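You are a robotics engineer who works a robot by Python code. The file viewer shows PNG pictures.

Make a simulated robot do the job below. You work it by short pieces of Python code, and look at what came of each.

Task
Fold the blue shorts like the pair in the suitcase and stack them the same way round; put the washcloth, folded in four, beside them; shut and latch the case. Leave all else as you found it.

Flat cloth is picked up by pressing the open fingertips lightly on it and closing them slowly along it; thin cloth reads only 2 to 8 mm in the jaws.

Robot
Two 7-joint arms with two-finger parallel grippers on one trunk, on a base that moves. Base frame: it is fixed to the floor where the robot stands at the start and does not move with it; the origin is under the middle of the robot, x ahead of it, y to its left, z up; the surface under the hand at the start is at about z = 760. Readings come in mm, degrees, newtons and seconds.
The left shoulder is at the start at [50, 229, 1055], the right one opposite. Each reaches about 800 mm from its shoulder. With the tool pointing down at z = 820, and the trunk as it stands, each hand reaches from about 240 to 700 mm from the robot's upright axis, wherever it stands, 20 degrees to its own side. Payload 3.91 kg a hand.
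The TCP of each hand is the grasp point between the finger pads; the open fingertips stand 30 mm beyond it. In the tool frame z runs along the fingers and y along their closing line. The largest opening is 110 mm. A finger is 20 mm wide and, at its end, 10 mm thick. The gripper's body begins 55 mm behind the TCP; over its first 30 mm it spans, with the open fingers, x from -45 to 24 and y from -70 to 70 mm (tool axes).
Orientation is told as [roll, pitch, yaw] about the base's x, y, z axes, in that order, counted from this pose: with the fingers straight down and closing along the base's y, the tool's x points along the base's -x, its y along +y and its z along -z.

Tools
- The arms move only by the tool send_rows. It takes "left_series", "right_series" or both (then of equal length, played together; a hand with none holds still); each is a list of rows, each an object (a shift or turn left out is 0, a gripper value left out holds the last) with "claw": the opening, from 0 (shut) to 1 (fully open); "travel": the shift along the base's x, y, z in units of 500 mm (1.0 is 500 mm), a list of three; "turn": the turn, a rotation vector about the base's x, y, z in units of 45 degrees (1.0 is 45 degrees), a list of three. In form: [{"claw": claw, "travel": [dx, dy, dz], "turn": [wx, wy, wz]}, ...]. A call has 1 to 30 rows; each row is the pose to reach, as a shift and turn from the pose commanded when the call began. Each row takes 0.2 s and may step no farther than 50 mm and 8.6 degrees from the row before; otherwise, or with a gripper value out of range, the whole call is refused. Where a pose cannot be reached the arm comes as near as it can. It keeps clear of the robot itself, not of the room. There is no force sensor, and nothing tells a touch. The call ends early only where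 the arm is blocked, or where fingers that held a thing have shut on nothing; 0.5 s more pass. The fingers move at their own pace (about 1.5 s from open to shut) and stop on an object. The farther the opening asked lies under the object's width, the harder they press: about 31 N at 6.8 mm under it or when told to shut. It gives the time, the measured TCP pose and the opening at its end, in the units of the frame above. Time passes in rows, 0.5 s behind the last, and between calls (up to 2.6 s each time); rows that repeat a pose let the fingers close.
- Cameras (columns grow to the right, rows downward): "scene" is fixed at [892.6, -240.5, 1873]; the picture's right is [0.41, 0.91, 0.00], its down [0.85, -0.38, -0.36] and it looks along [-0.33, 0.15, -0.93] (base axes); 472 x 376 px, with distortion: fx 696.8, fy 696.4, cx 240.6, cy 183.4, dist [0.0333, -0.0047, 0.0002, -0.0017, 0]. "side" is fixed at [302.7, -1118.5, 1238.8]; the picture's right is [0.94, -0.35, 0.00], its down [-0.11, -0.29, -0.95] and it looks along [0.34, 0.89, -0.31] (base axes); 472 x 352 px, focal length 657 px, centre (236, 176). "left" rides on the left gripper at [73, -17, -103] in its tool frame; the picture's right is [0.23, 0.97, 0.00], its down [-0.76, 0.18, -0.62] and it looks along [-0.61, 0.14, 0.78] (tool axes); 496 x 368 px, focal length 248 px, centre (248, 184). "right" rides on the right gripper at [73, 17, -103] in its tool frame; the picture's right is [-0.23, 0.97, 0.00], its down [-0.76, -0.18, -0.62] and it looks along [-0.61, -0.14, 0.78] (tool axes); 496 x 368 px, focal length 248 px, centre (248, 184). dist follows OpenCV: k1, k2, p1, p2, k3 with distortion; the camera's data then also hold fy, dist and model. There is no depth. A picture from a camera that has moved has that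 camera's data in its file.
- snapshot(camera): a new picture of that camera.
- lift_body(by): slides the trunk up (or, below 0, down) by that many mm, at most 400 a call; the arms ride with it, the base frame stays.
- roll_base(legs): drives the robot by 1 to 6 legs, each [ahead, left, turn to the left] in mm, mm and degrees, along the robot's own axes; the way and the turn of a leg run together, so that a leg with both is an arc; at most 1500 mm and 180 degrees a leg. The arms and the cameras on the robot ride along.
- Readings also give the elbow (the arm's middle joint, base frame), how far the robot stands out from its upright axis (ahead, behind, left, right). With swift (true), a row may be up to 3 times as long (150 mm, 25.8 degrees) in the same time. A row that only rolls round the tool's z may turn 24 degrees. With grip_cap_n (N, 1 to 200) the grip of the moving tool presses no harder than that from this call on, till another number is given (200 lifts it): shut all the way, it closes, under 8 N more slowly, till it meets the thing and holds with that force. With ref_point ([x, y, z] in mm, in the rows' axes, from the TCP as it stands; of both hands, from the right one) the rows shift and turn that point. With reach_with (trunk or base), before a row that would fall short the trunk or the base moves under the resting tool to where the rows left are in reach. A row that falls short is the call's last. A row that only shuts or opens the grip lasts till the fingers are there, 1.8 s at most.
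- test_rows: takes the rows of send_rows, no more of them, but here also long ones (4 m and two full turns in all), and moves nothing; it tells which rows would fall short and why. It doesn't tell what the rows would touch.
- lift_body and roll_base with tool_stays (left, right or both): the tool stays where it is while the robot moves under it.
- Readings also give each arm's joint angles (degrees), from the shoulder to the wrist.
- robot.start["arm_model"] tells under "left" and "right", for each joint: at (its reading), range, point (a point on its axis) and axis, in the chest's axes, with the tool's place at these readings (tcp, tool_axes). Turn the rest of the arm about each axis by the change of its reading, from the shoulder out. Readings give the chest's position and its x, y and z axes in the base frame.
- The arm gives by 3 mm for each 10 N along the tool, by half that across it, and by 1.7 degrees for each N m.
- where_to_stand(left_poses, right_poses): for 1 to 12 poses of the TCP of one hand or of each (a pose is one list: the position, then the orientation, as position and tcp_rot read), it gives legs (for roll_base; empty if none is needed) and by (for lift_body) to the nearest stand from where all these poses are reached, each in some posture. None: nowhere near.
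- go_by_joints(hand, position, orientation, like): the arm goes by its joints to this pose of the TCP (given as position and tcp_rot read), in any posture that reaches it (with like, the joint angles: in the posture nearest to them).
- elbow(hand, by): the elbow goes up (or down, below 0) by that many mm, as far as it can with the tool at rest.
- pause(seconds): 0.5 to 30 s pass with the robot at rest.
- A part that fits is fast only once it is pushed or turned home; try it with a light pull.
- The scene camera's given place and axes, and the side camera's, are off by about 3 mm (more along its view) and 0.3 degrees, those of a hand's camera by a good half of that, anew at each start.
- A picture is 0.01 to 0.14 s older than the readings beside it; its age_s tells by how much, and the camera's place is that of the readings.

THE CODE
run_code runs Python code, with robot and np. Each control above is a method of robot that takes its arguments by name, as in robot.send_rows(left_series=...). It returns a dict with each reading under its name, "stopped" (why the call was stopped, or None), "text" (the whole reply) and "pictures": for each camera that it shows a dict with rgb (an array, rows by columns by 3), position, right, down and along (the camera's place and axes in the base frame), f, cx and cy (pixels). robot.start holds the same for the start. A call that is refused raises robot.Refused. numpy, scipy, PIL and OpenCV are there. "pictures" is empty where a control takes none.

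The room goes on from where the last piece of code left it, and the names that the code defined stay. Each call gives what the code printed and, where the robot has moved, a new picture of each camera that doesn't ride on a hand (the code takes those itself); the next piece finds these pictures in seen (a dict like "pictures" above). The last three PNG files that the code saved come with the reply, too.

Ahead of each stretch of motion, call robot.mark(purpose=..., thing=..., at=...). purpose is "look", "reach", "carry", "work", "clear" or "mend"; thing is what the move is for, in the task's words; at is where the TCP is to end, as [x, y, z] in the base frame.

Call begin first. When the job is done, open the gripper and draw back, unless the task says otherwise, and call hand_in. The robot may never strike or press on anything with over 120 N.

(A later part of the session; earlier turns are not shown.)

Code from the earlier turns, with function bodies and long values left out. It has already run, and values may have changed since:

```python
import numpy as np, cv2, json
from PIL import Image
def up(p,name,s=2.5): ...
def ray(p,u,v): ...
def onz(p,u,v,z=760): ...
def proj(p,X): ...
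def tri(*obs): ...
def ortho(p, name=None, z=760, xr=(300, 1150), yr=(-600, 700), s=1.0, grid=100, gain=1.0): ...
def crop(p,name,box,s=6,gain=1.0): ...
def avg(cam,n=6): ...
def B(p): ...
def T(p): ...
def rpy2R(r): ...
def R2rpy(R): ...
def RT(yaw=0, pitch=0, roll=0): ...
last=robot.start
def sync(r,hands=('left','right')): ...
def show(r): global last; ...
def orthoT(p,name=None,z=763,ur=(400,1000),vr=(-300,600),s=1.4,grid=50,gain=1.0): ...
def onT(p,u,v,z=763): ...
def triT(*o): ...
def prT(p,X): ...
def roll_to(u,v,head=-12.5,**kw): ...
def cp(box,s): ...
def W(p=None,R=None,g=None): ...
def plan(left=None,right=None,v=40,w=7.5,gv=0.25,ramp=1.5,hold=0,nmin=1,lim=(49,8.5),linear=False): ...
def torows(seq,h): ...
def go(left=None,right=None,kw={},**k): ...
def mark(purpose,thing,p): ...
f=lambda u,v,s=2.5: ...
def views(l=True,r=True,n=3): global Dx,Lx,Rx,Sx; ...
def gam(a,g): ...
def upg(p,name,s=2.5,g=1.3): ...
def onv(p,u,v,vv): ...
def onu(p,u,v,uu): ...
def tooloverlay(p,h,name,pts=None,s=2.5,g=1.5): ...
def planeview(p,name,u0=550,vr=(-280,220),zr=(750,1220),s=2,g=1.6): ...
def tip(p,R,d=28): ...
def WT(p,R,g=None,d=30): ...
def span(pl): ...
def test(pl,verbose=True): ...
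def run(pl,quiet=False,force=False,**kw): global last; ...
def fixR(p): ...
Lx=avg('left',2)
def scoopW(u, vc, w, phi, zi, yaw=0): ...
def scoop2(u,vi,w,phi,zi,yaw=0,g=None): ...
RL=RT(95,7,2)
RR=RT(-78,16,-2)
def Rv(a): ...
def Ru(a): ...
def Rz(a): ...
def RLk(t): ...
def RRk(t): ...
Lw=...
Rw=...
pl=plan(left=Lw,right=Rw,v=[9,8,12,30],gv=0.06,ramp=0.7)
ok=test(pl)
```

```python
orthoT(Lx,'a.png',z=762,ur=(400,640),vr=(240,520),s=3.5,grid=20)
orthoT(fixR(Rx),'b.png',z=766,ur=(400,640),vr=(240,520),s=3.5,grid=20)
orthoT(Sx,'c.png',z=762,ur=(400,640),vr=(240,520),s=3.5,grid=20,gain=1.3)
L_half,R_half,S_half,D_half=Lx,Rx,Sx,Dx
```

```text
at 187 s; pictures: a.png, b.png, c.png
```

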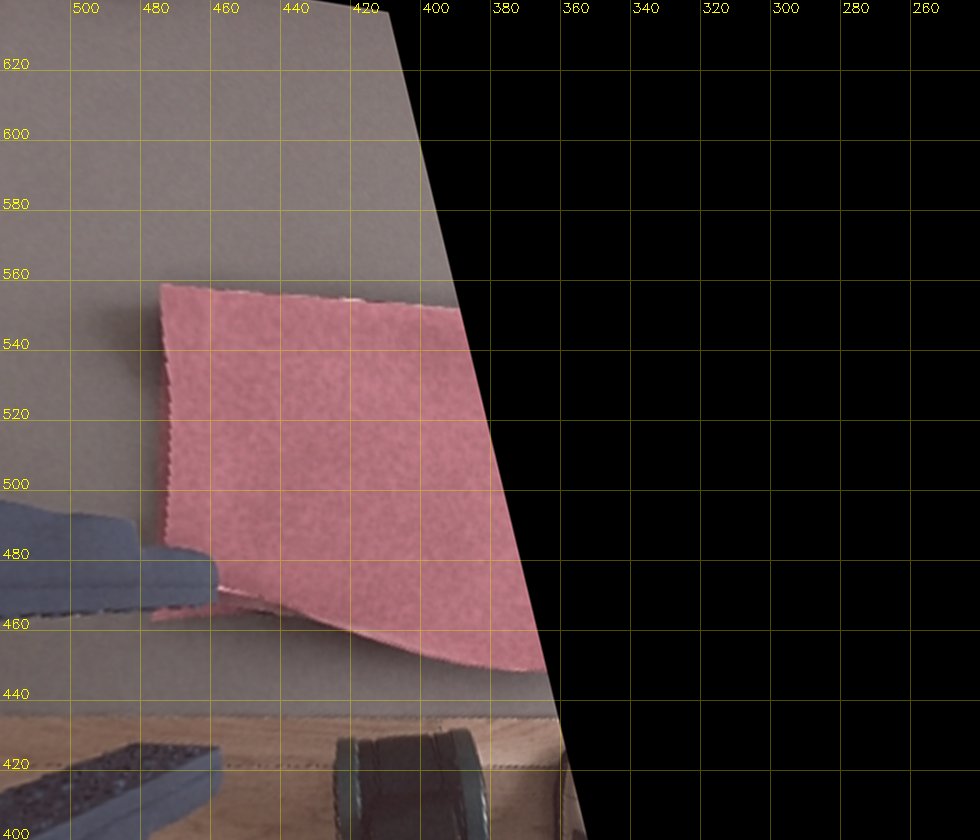

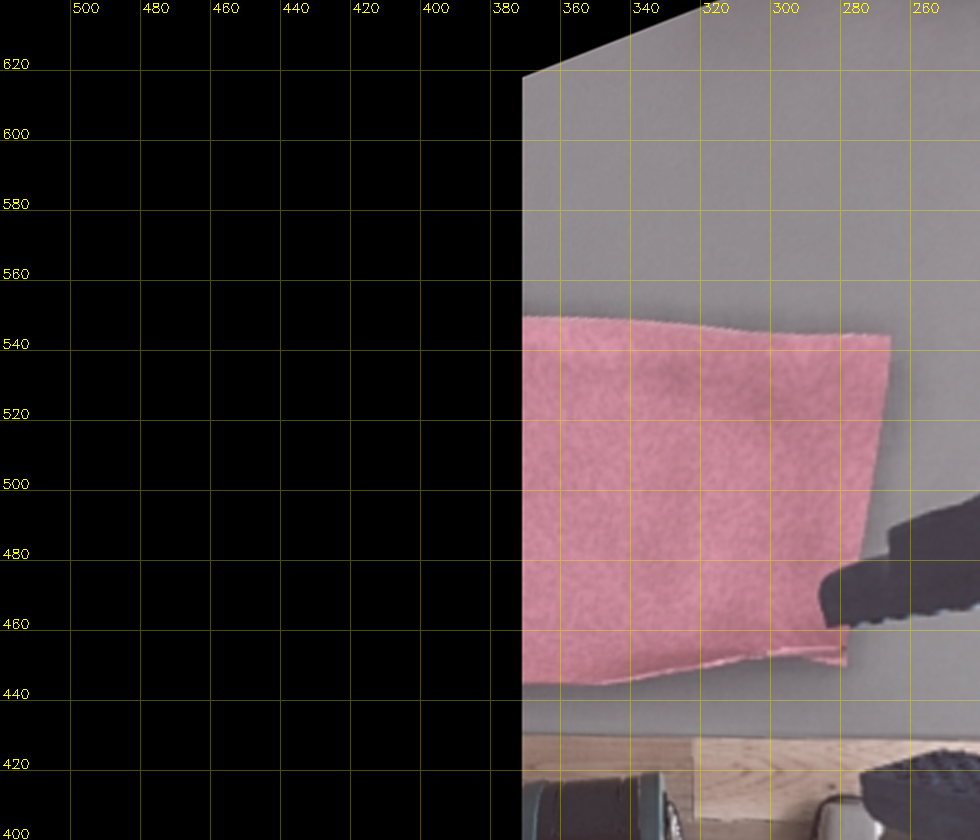

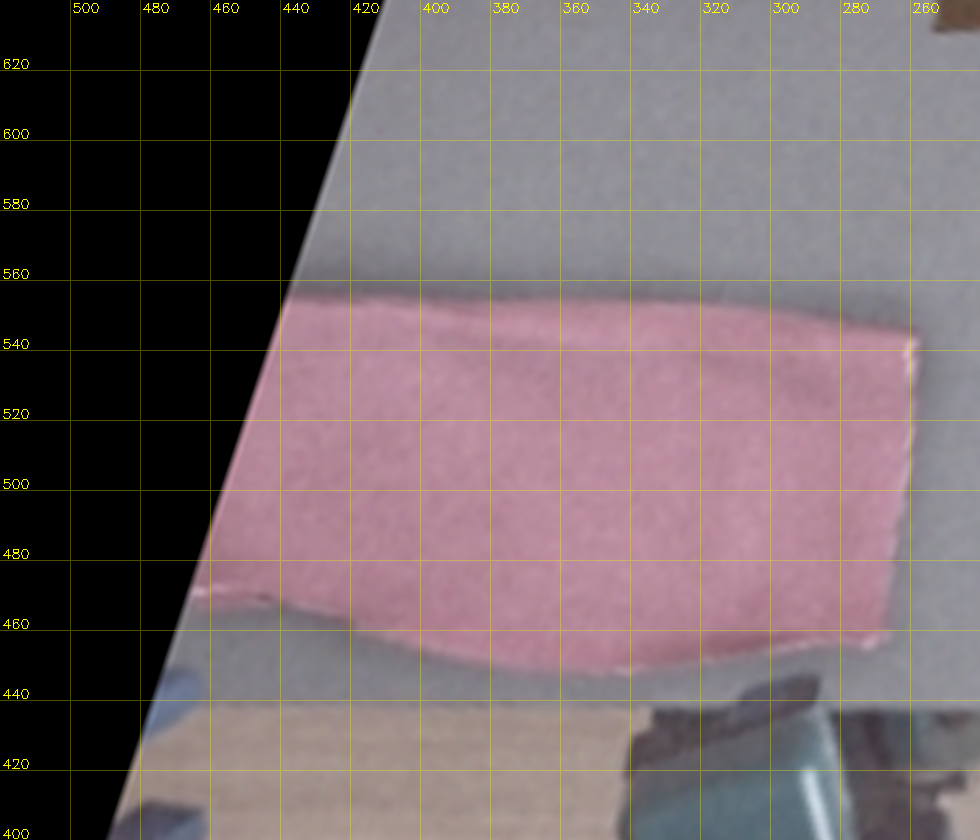

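```python
RP=RT(0,0,0)
def RTu(yaw,tilt):  # tilt>0: tool leans to +v (fingers point to -v)
    return Rz(yaw)@Ru(-tilt)@RT(0,0,0)
print(T(RTu(0,10)[:,2]))
pl=plan(left=[WT((480,462,825),RT(45,4,0),0.3),WT((512,468,792),RTu(0,3),0.33)],right=[WT((465,170,860),RT(-45,5,0),0.3),WT((490,-10,870),RT(-10,-10,0),0.4)],v=40); ok=test(pl)
if ok:
    mark('reach','washcloth',tip((512,468,792),RTu(0,3),30)); run(pl)
    views(n=2)
    tooloverlay(Lx,'left','a.png',s=2)
    orthoT(Lx,'b.png',z=762,ur=(400,640),vr=(260,540),s=3.5,grid=20)
```

```text
[-2.03390374e-18 -1.73648178e-01 -9.84807753e-01]
rows 14 every row is in reach
t=189.9 stop=None base=[250.0, 191.9, -11.8] (T [203. 241.]) chestz=1196
 left T=[511.9 469.3 822.2] err=[-0.1 -0.3  0.2] rpyT=[-2.8  0.2  0.3] w=36.1 q=[16, 53, -44, 125, -130, 91, -127] elbT=[ 318.  709. 1009.]
 right T=[486.5 -10.1 898.9] err=[ 1.7 -1.  -0.6] rpyT=[ -0.1  -9.9 -10.2] w=43.3 q=[91, 71, -122, 144, -126, 72, -89] elbT=[ 375. -275. 1188.]
at 190 s; pictures: scene, side, a.png, b.png
```

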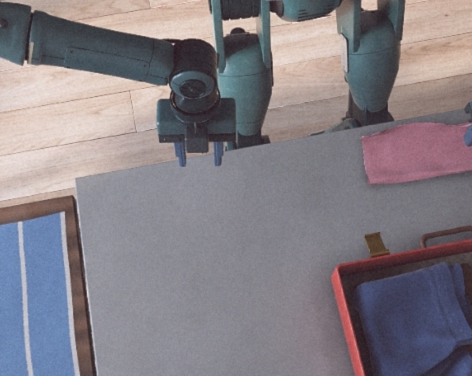

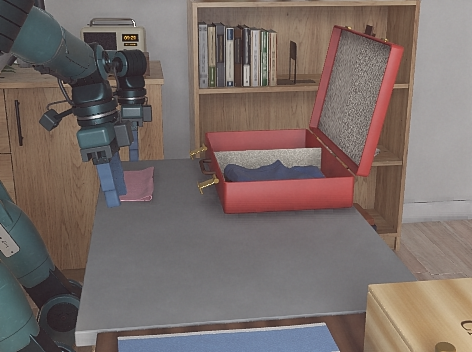

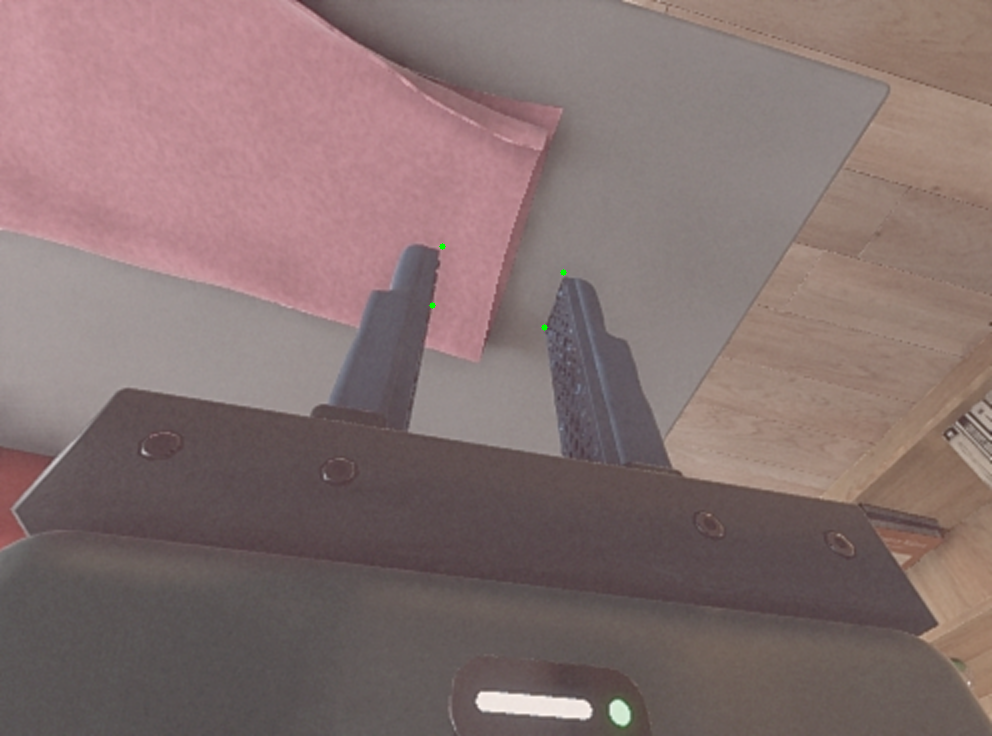

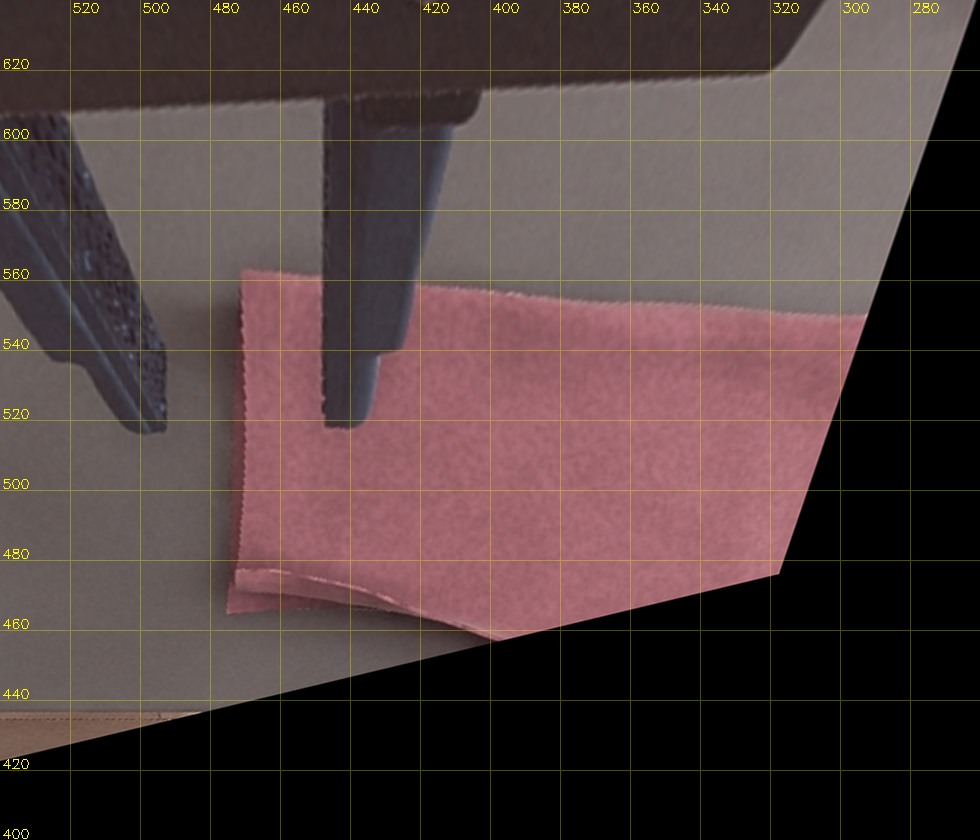

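```python
mark('reach','washcloth',tip((513,466,757.5),RTu(0,3),30))
go(left=[WT((513,466,757.5),RTu(0,3),0.33)],v=14,hold=1)
Lx=avg('left',2); tooloverlay(Lx,'left','a.png',s=2)
```

```text
t=191.0 stop=None base=[250.0, 191.9, -11.8] (T [203. 241.]) chestz=1196
 left T=[512.5 467.5 790.9] err=[-0.5 -0.1  3.4] rpyT=[-2.5  0.   0.3] w=36.1 q=[14, 51, -46, 120, -134, 87, -128] elbT=[ 315.  702. 1000.]
 right T=[486.2 -10.1 899.2] err=[ 1.3 -1.  -0.3] rpyT=[ -0.1 -10.  -10.2] w=43.3 q=[91, 71, -122, 144, -126, 72, -89] elbT=[ 375. -275. 1188.]
at 191 s; pictures: scene, side, a.png
```

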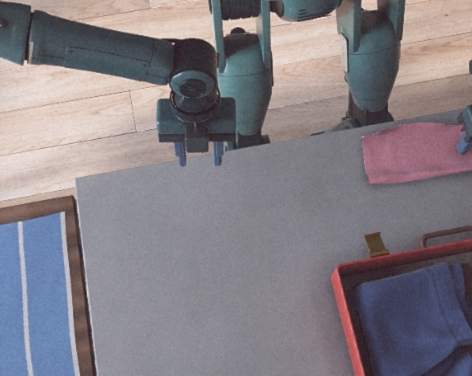

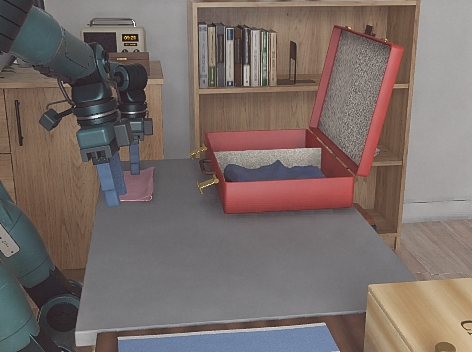

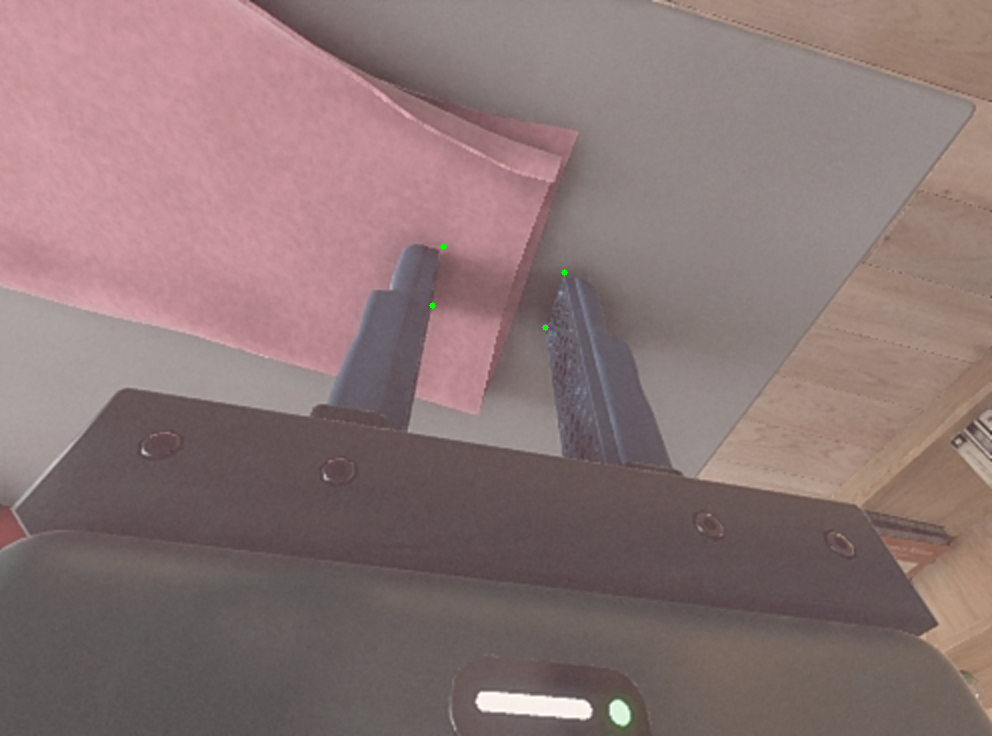

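```python
mark('work','washcloth',tip((513,450,757.5),RTu(0,4),30))
go(left=[WT((513,463,757.3),RTu(0,2),0.275),WT((513,450,757.5),RTu(0,4),0.0)],v=7,gv=0.055,hold=1,ramp=0.5,linear=True)
Lx=avg('left',2); tooloverlay(Lx,'left','a.png',s=2)
```

```text
t=192.7 stop=None base=[250.0, 191.9, -11.8] (T [203. 241.]) chestz=1196
 left T=[513.2 451.9 790.7] err=[ 0.2 -0.2  3.3] rpyT=[-4.  -0.4  0.3] w=3.0 q=[15, 49, -47, 120, -135, 87, -127] elbT=[318. 694. 993.]
 right T=[486.4 -10.1 899. ] err=[ 1.5 -1.  -0.5] rpyT=[ -0.1  -9.9 -10.2] w=43.3 q=[91, 71, -122, 144, -126, 72, -89] elbT=[ 375. -275. 1188.]
at 193 s; pictures: scene, side, a.png
```

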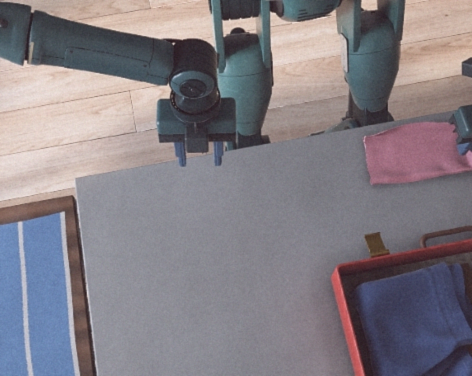

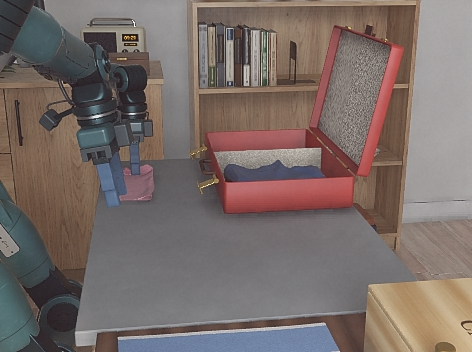

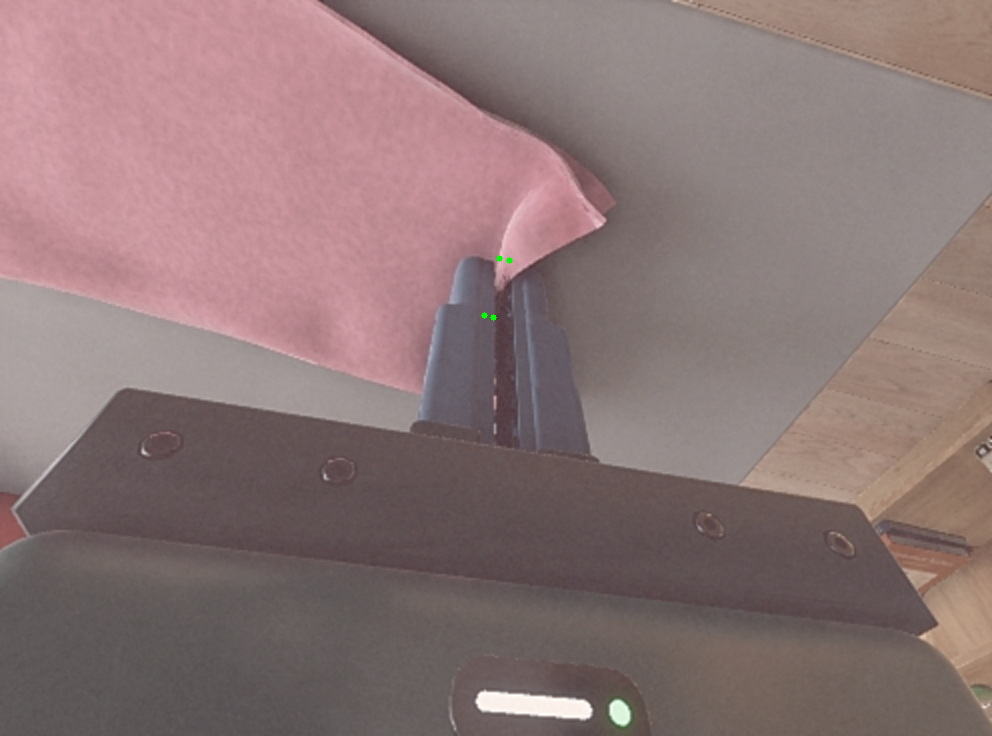

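```python
def arc2(th,v1=308,u1=502,tl1=38):
    s=(1-np.cos(np.radians(th)))/2; k=th/172
    return WT((513+(u1-513)*s,450+(v1-450)*s,761+60*np.sin(np.radians(th))+10*s),RTu(-7*k,4-(4+tl1)*k))
plall=plan(left=[arc2(t) for t in (25,55,90,125,155,172)],v=24); ok=test(plall)
if ok:
    mark('work','washcloth',arc2(172)['p'])
    go(left=[arc2(t) for t in (25,55,85)],v=24)
    views(n=2); tooloverlay(Lx,'left','a.png',s=2); crop(Dx,'c.png',(60,100,240,230),5); crop(Sx,'b.png',(340,70,472,200),6)
```

```text
rows 11 every row is in reach
t=194.4 stop=None base=[250.0, 191.9, -11.8] (T [203. 241.]) chestz=1194
 left T=[507.1 376.5 854.7] err=[-0.3 -0.1  0.6] rpyT=[16.6 -0.1 -3.2] w=3.0 q=[45, 32, -77, 122, -132, 115, -102] elbT=[ 448.  616. 1004.]
 right T=[486.6  -9.9 899.1] err=[ 1.7 -0.8 -0.4] rpyT=[ -0.1  -9.9 -10.2] w=43.3 q=[92, 71, -122, 144, -126, 72, -89] elbT=[ 375. -275. 1187.]
at 194 s; pictures: scene, side, a.png, c.png, b.png
```

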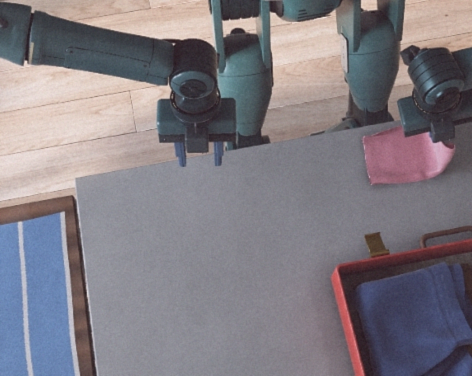

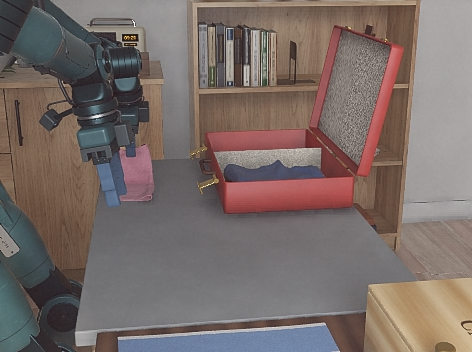

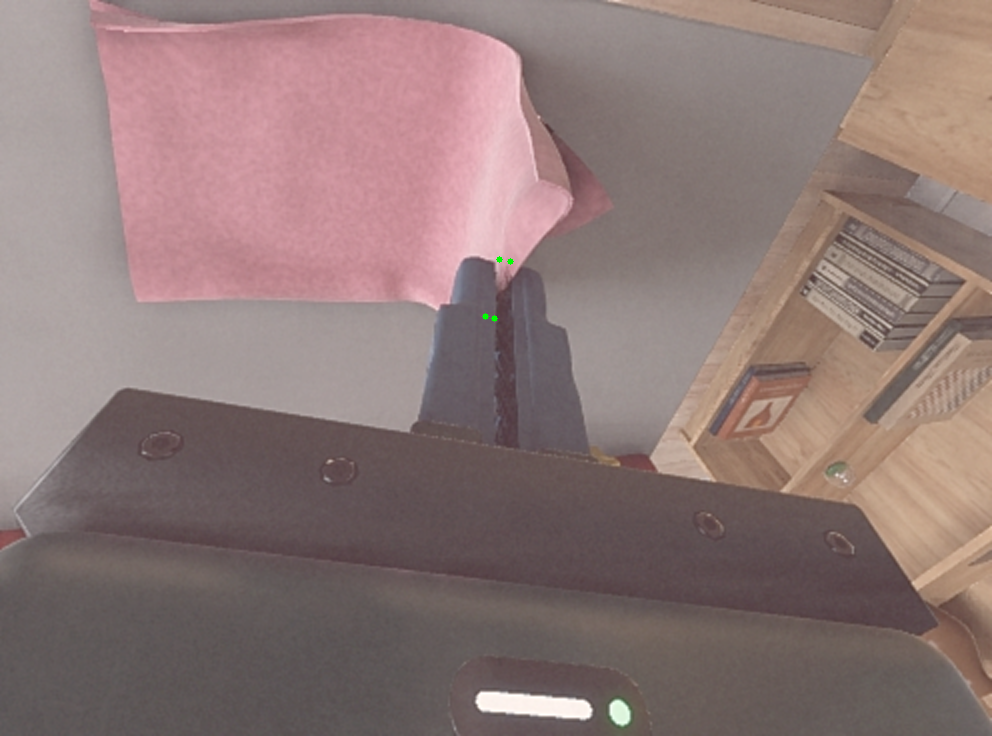

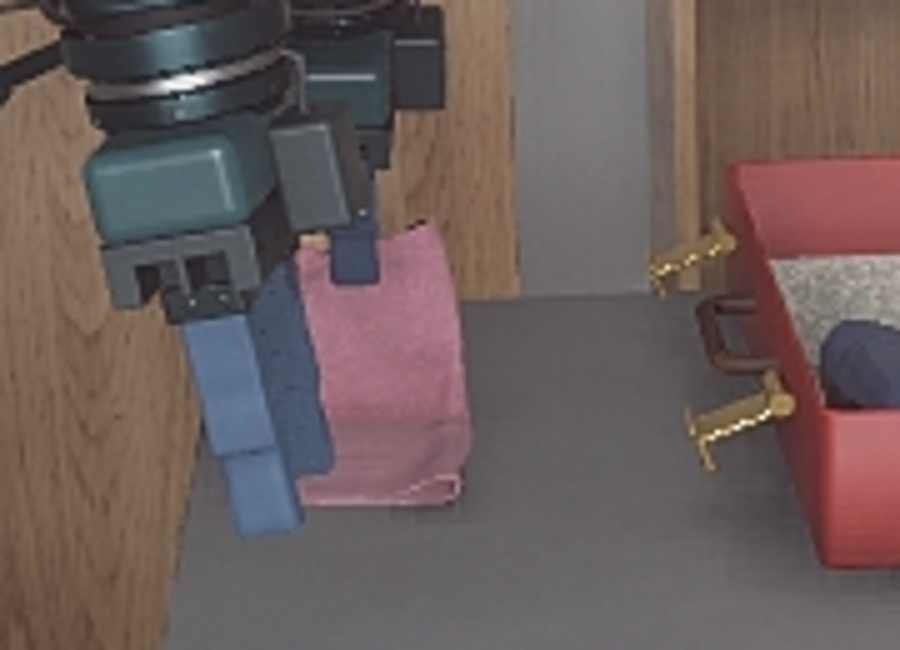

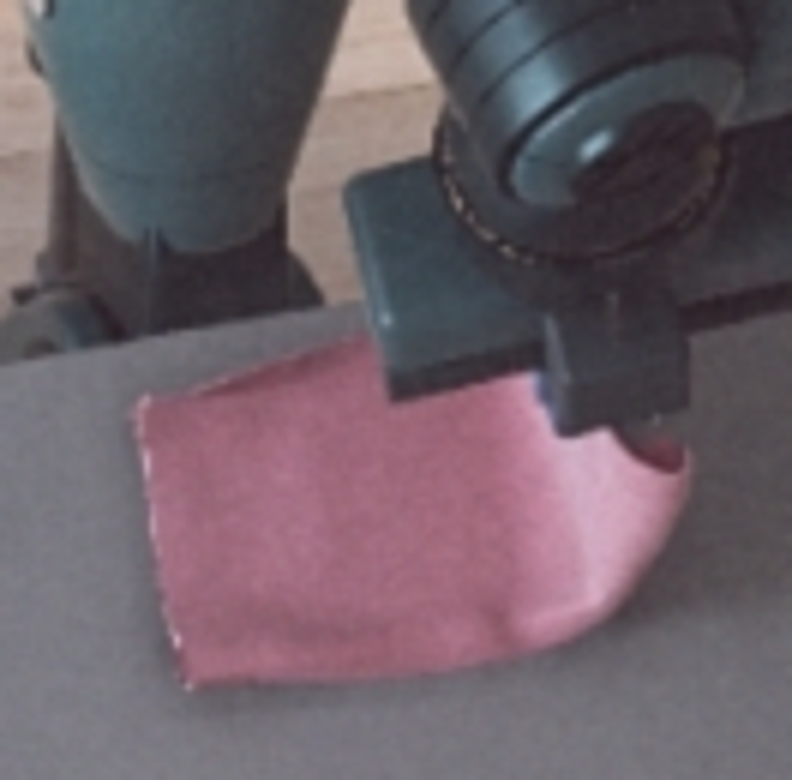

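```python
for z in (760,780,800,815,830): print(z,onT(Lx,610/2,205/2,z),onT(Lx,570/2,200/2,z))
print(T(Lx['position']))
crop(Lx,'a.png',(200,0,340,170),6,1.3); upg(Rx,'b.png',2,1.2); crop(Sx,'c.png',(410,110,472,190),11,1.3)
```

```text
760 [505.5 457.3 760. ] [504.5 437.3 760. ]
780 [497.7 444.3 780. ] [496.8 426.4 780. ]
800 [489.8 431.2 800. ] [489.  415.5 800. ]
815 [484.  421.5 815. ] [483.2 407.3 815. ]
830 [478.1 411.7 830. ] [477.4 399.2 830. ]
[431.84920726 334.90793091 948.        ]
at 194 s; pictures: a.png, b.png, c.png
```

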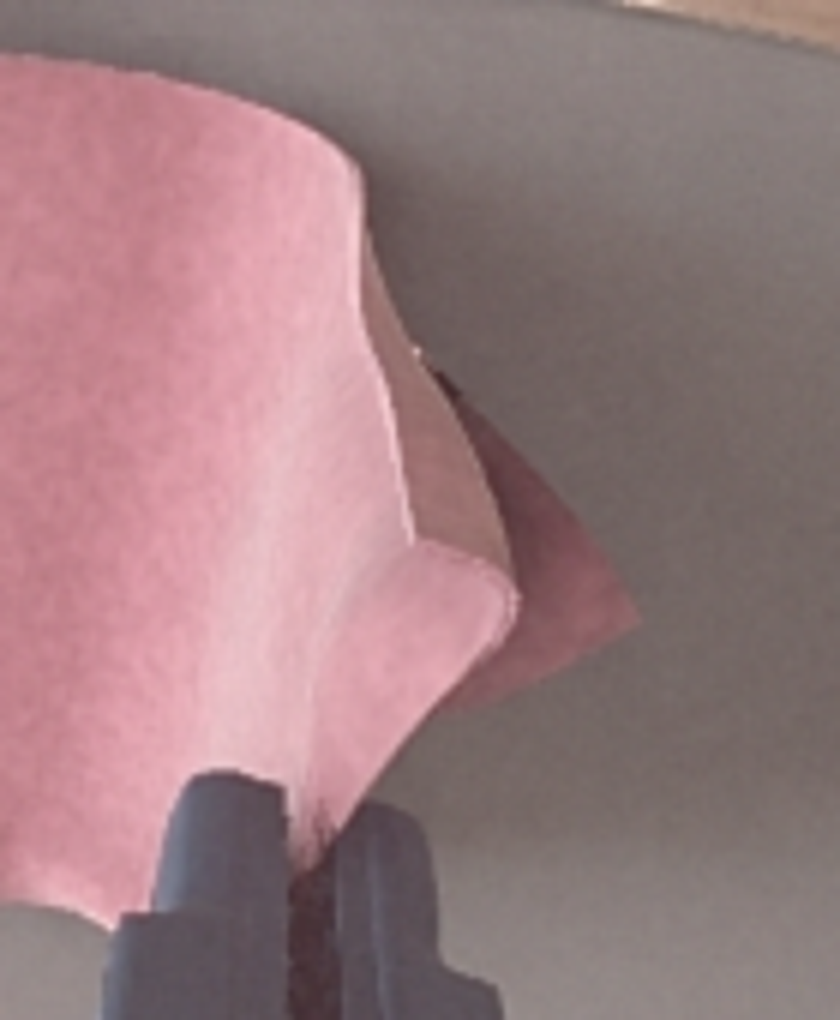

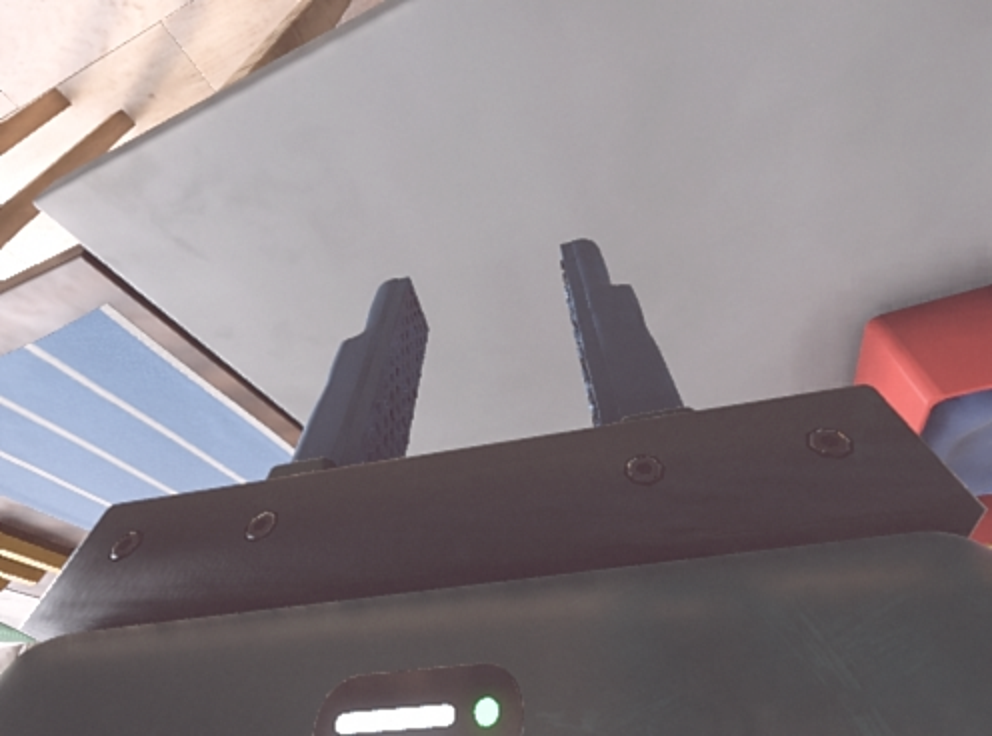

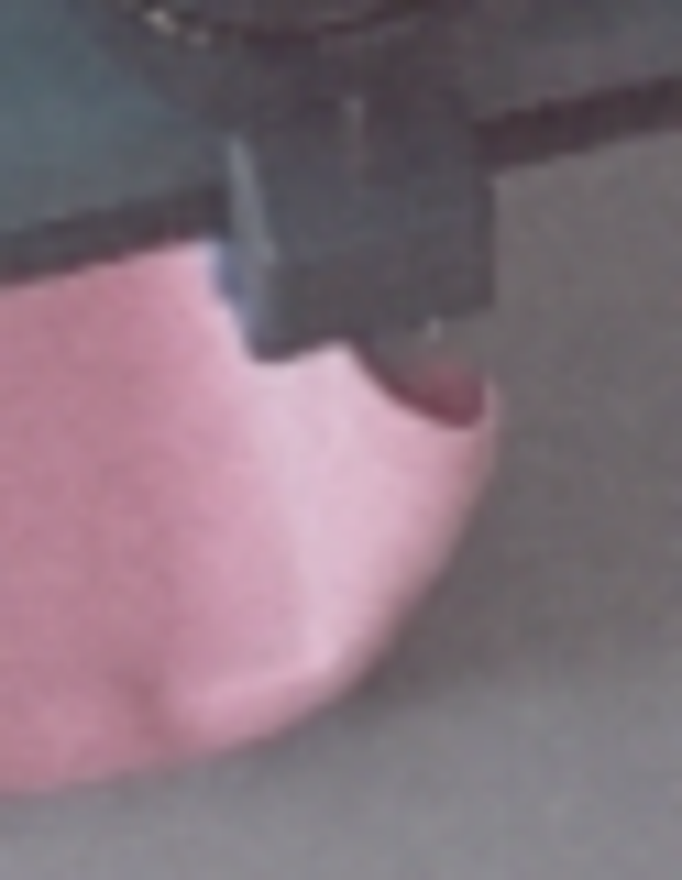

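```python
views(n=8)
print(triT((Sx,454.5,146.4),(Dx,147,145)))
im=cv2.resize(gam(Sx['rgb'][100:180,410:472],1.6),None,fx=12,fy=12,interpolation=cv2.INTER_CUBIC)
im2=im.copy()
for z in (760,780,800,815,830):
    P=onT(Lx,610/2,205/2,z); uv=(proj(Sx,B(P))+.5-[410,100])*12; cv2.circle(im2,tuple(int(a) for a in uv),4,(0,255,0),-1); cv2.putText(im2,str(z),(int(uv[0])+6,int(uv[1])),0,0.5,(255,255,0),1)
tp=np.array(last['left_position'])+rpy2R(last['left_tcp_rot'])[:,2]*30
uv=(proj(Sx,tp+B((3,-7,0)))+.5-[410,100])*12; cv2.circle(im2,tuple(int(a) for a in uv),5,(255,0,0),-1)
Image.fromarray(np.hstack([im,im2])).save('a.png')
crop(Dx,'b.png',(110,130,170,210),12,1.3)
crop(Lx,'c.png',(225,90,315,230),7,1.8)
```

```text
(array([542.3, 384.9, 853.5]), [0.7, 0.7])
at 194 s; pictures: a.png, b.png, c.png
```

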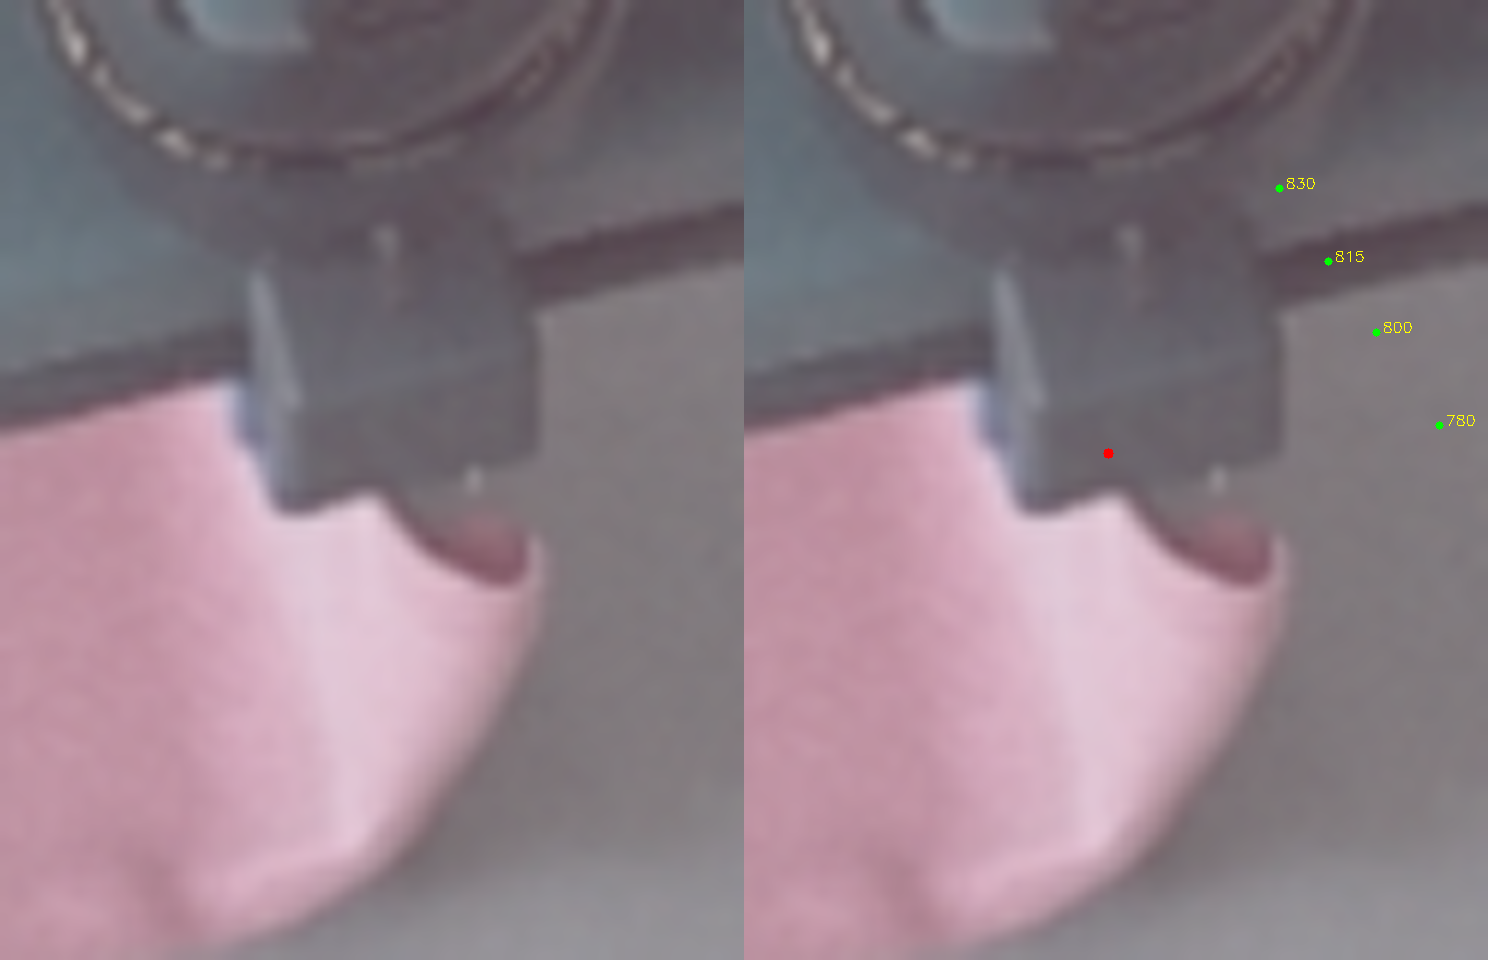

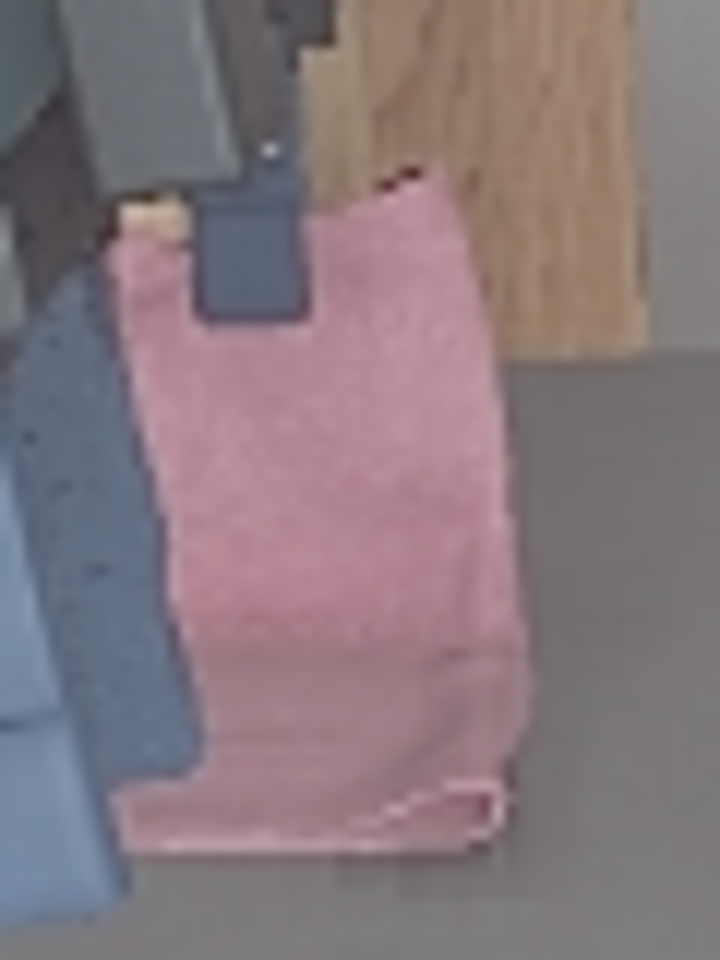

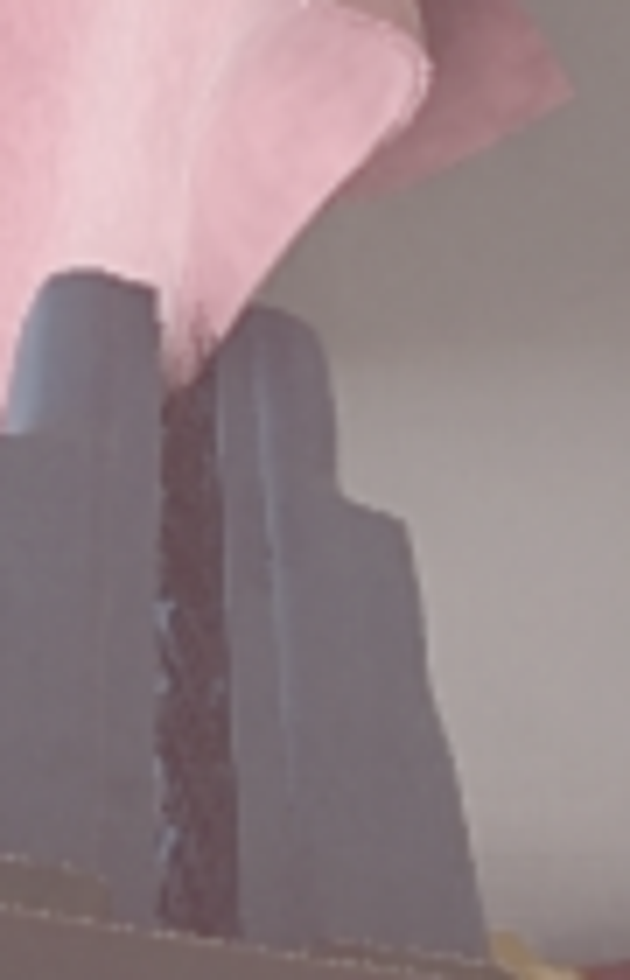

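```python
print(onT(Lx,92/2,2/2,761),onT(Lx,136/2,300/2,766), onT(Sx,340+140/6,70+400/6,762), onT(Sx,340+190/6,70+688/6,766))
mark('work','washcloth',arc2(172)['p'])
go(left=[arc2(t) for t in (125,155,172)],v=22,hold=1)
views(n=3); tooloverlay(Lx,'left','a.png',s=2); crop(Dx,'c.png',(60,100,240,230),5); orthoT(Lx,'b.png',z=763,ur=(400,600),vr=(220,440),s=4,grid=20)
```

```text
[459.5 281.2 761. ] [550.  270.8 766. ] [457.5 272.8 762. ] [549.1 262.1 766. ]
t=196.2 stop=None base=[250.0, 191.9, -11.8] (T [203. 241.]) chestz=1196
 left T=[499.4 289.4 803.5] err=[-0.4 -0.9  0.6] rpyT=[38.  -0.1 -6.9] w=3.0 q=[62, 1, -110, 93, -117, 112, -86] elbT=[ 524.  457. 1045.]
 right T=[486.7 -10.  899.2] err=[ 1.8 -0.9 -0.3] rpyT=[ -0.1  -9.9 -10.2] w=43.3 q=[91, 71, -122, 144, -126, 72, -89] elbT=[ 375. -275. 1188.]
at 196 s; pictures: scene, side, a.png, c.png, b.png
```

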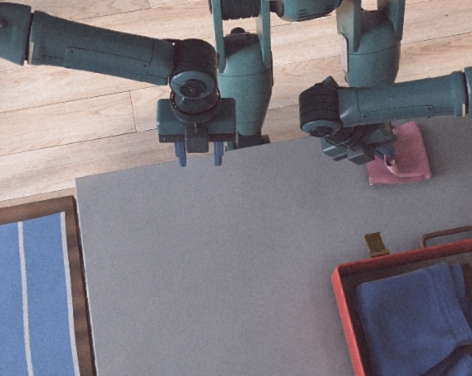

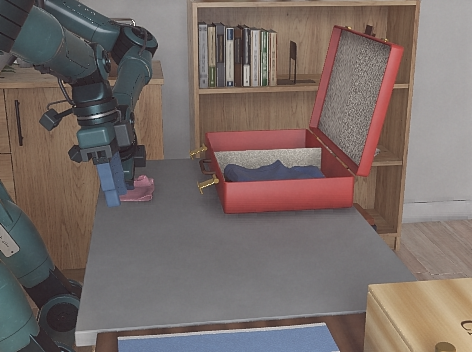

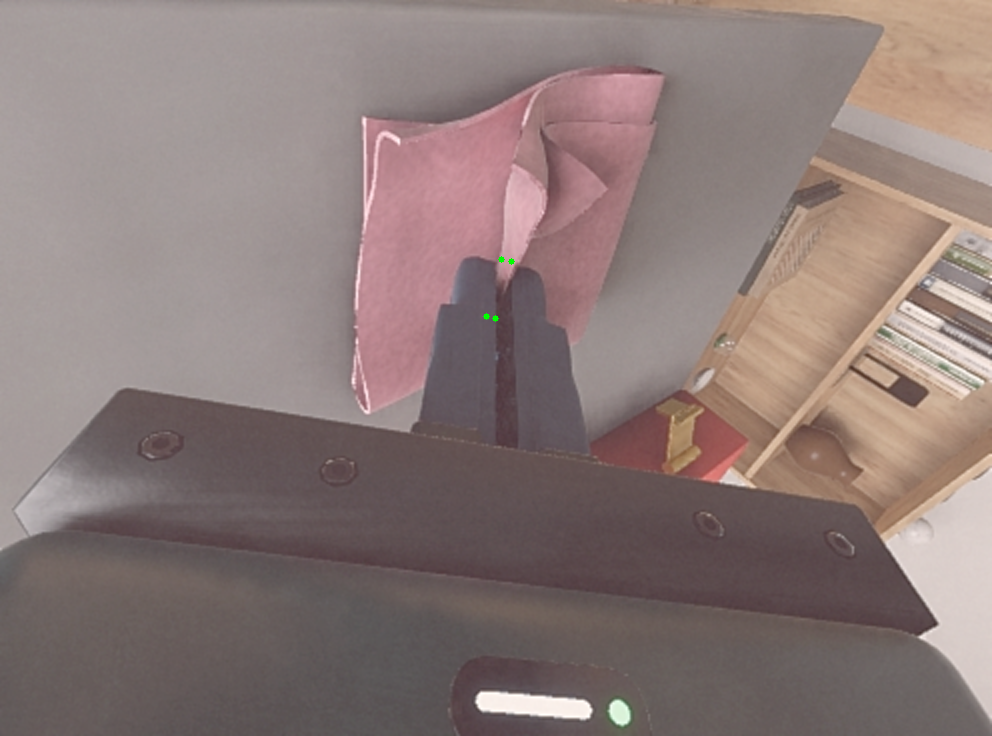

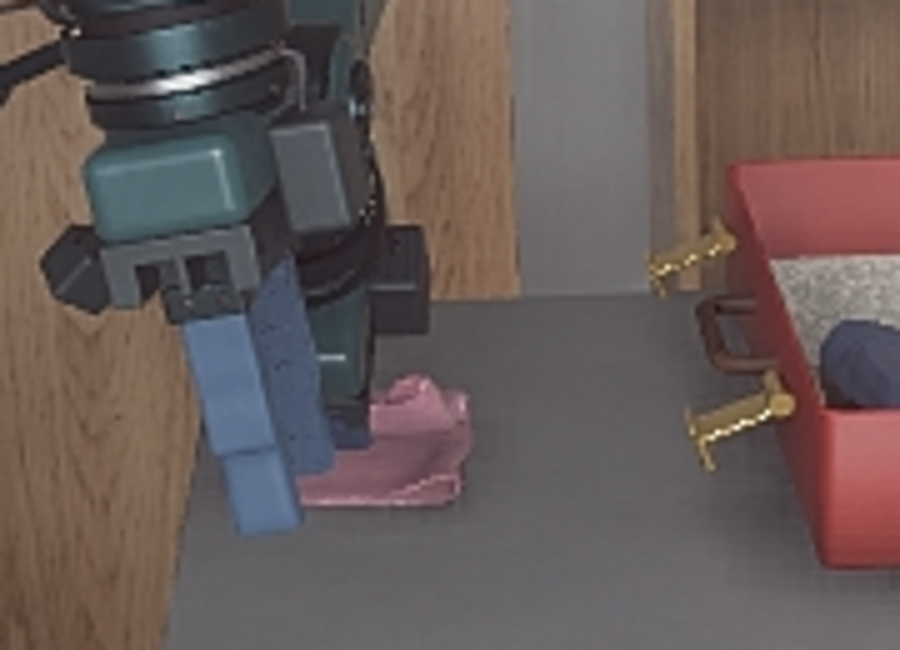

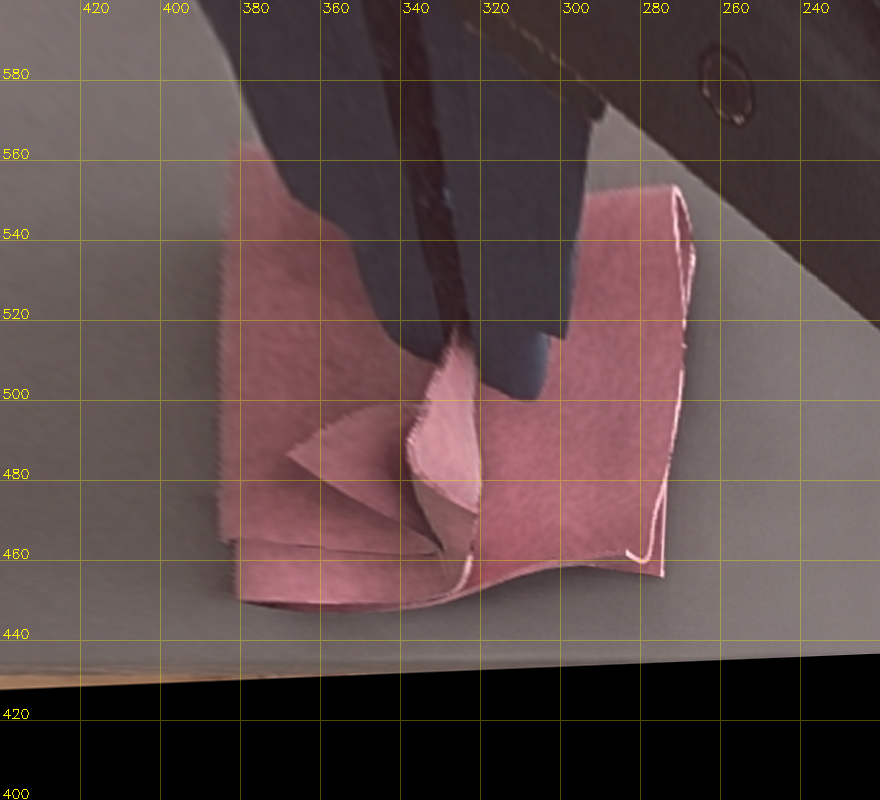

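```python
Lw=[WT((501,299,780),RTu(-7,-42)),WT((500,293,773),RTu(-7,-46))]
pl=plan(left=Lw,v=12,hold=1); ok=test(pl)
if ok:
    mark('work','washcloth',Lw[-1]['p']); run(pl)
    views(n=3); tooloverlay(Lx,'left','a.png',s=2); crop(Sx,'c.png',(340,90,472,210),7,1.3); orthoT(Lx,'b.png',z=763,ur=(400,600),vr=(220,440),s=4,grid=20)
```

```text
rows 5 every row is in reach
t=197.4 stop=None base=[250.0, 191.9, -11.8] (T [203. 241.]) chestz=1196
 left T=[497.2 271.2 794.5] err=[-0.2 -0.3  0.7] rpyT=[45.9 -0.2 -6.9] w=3.0 q=[64, -9, -118, 82, -110, 112, -84] elbT=[ 522.  403. 1057.]
 right T=[486.6  -9.9 899. ] err=[ 1.7 -0.8 -0.5] rpyT=[ -0.1  -9.9 -10.2] w=43.3 q=[91, 71, -122, 144, -126, 72, -89] elbT=[ 375. -275. 1188.]
at 197 s; pictures: scene, side, a.png, c.png, b.png
```

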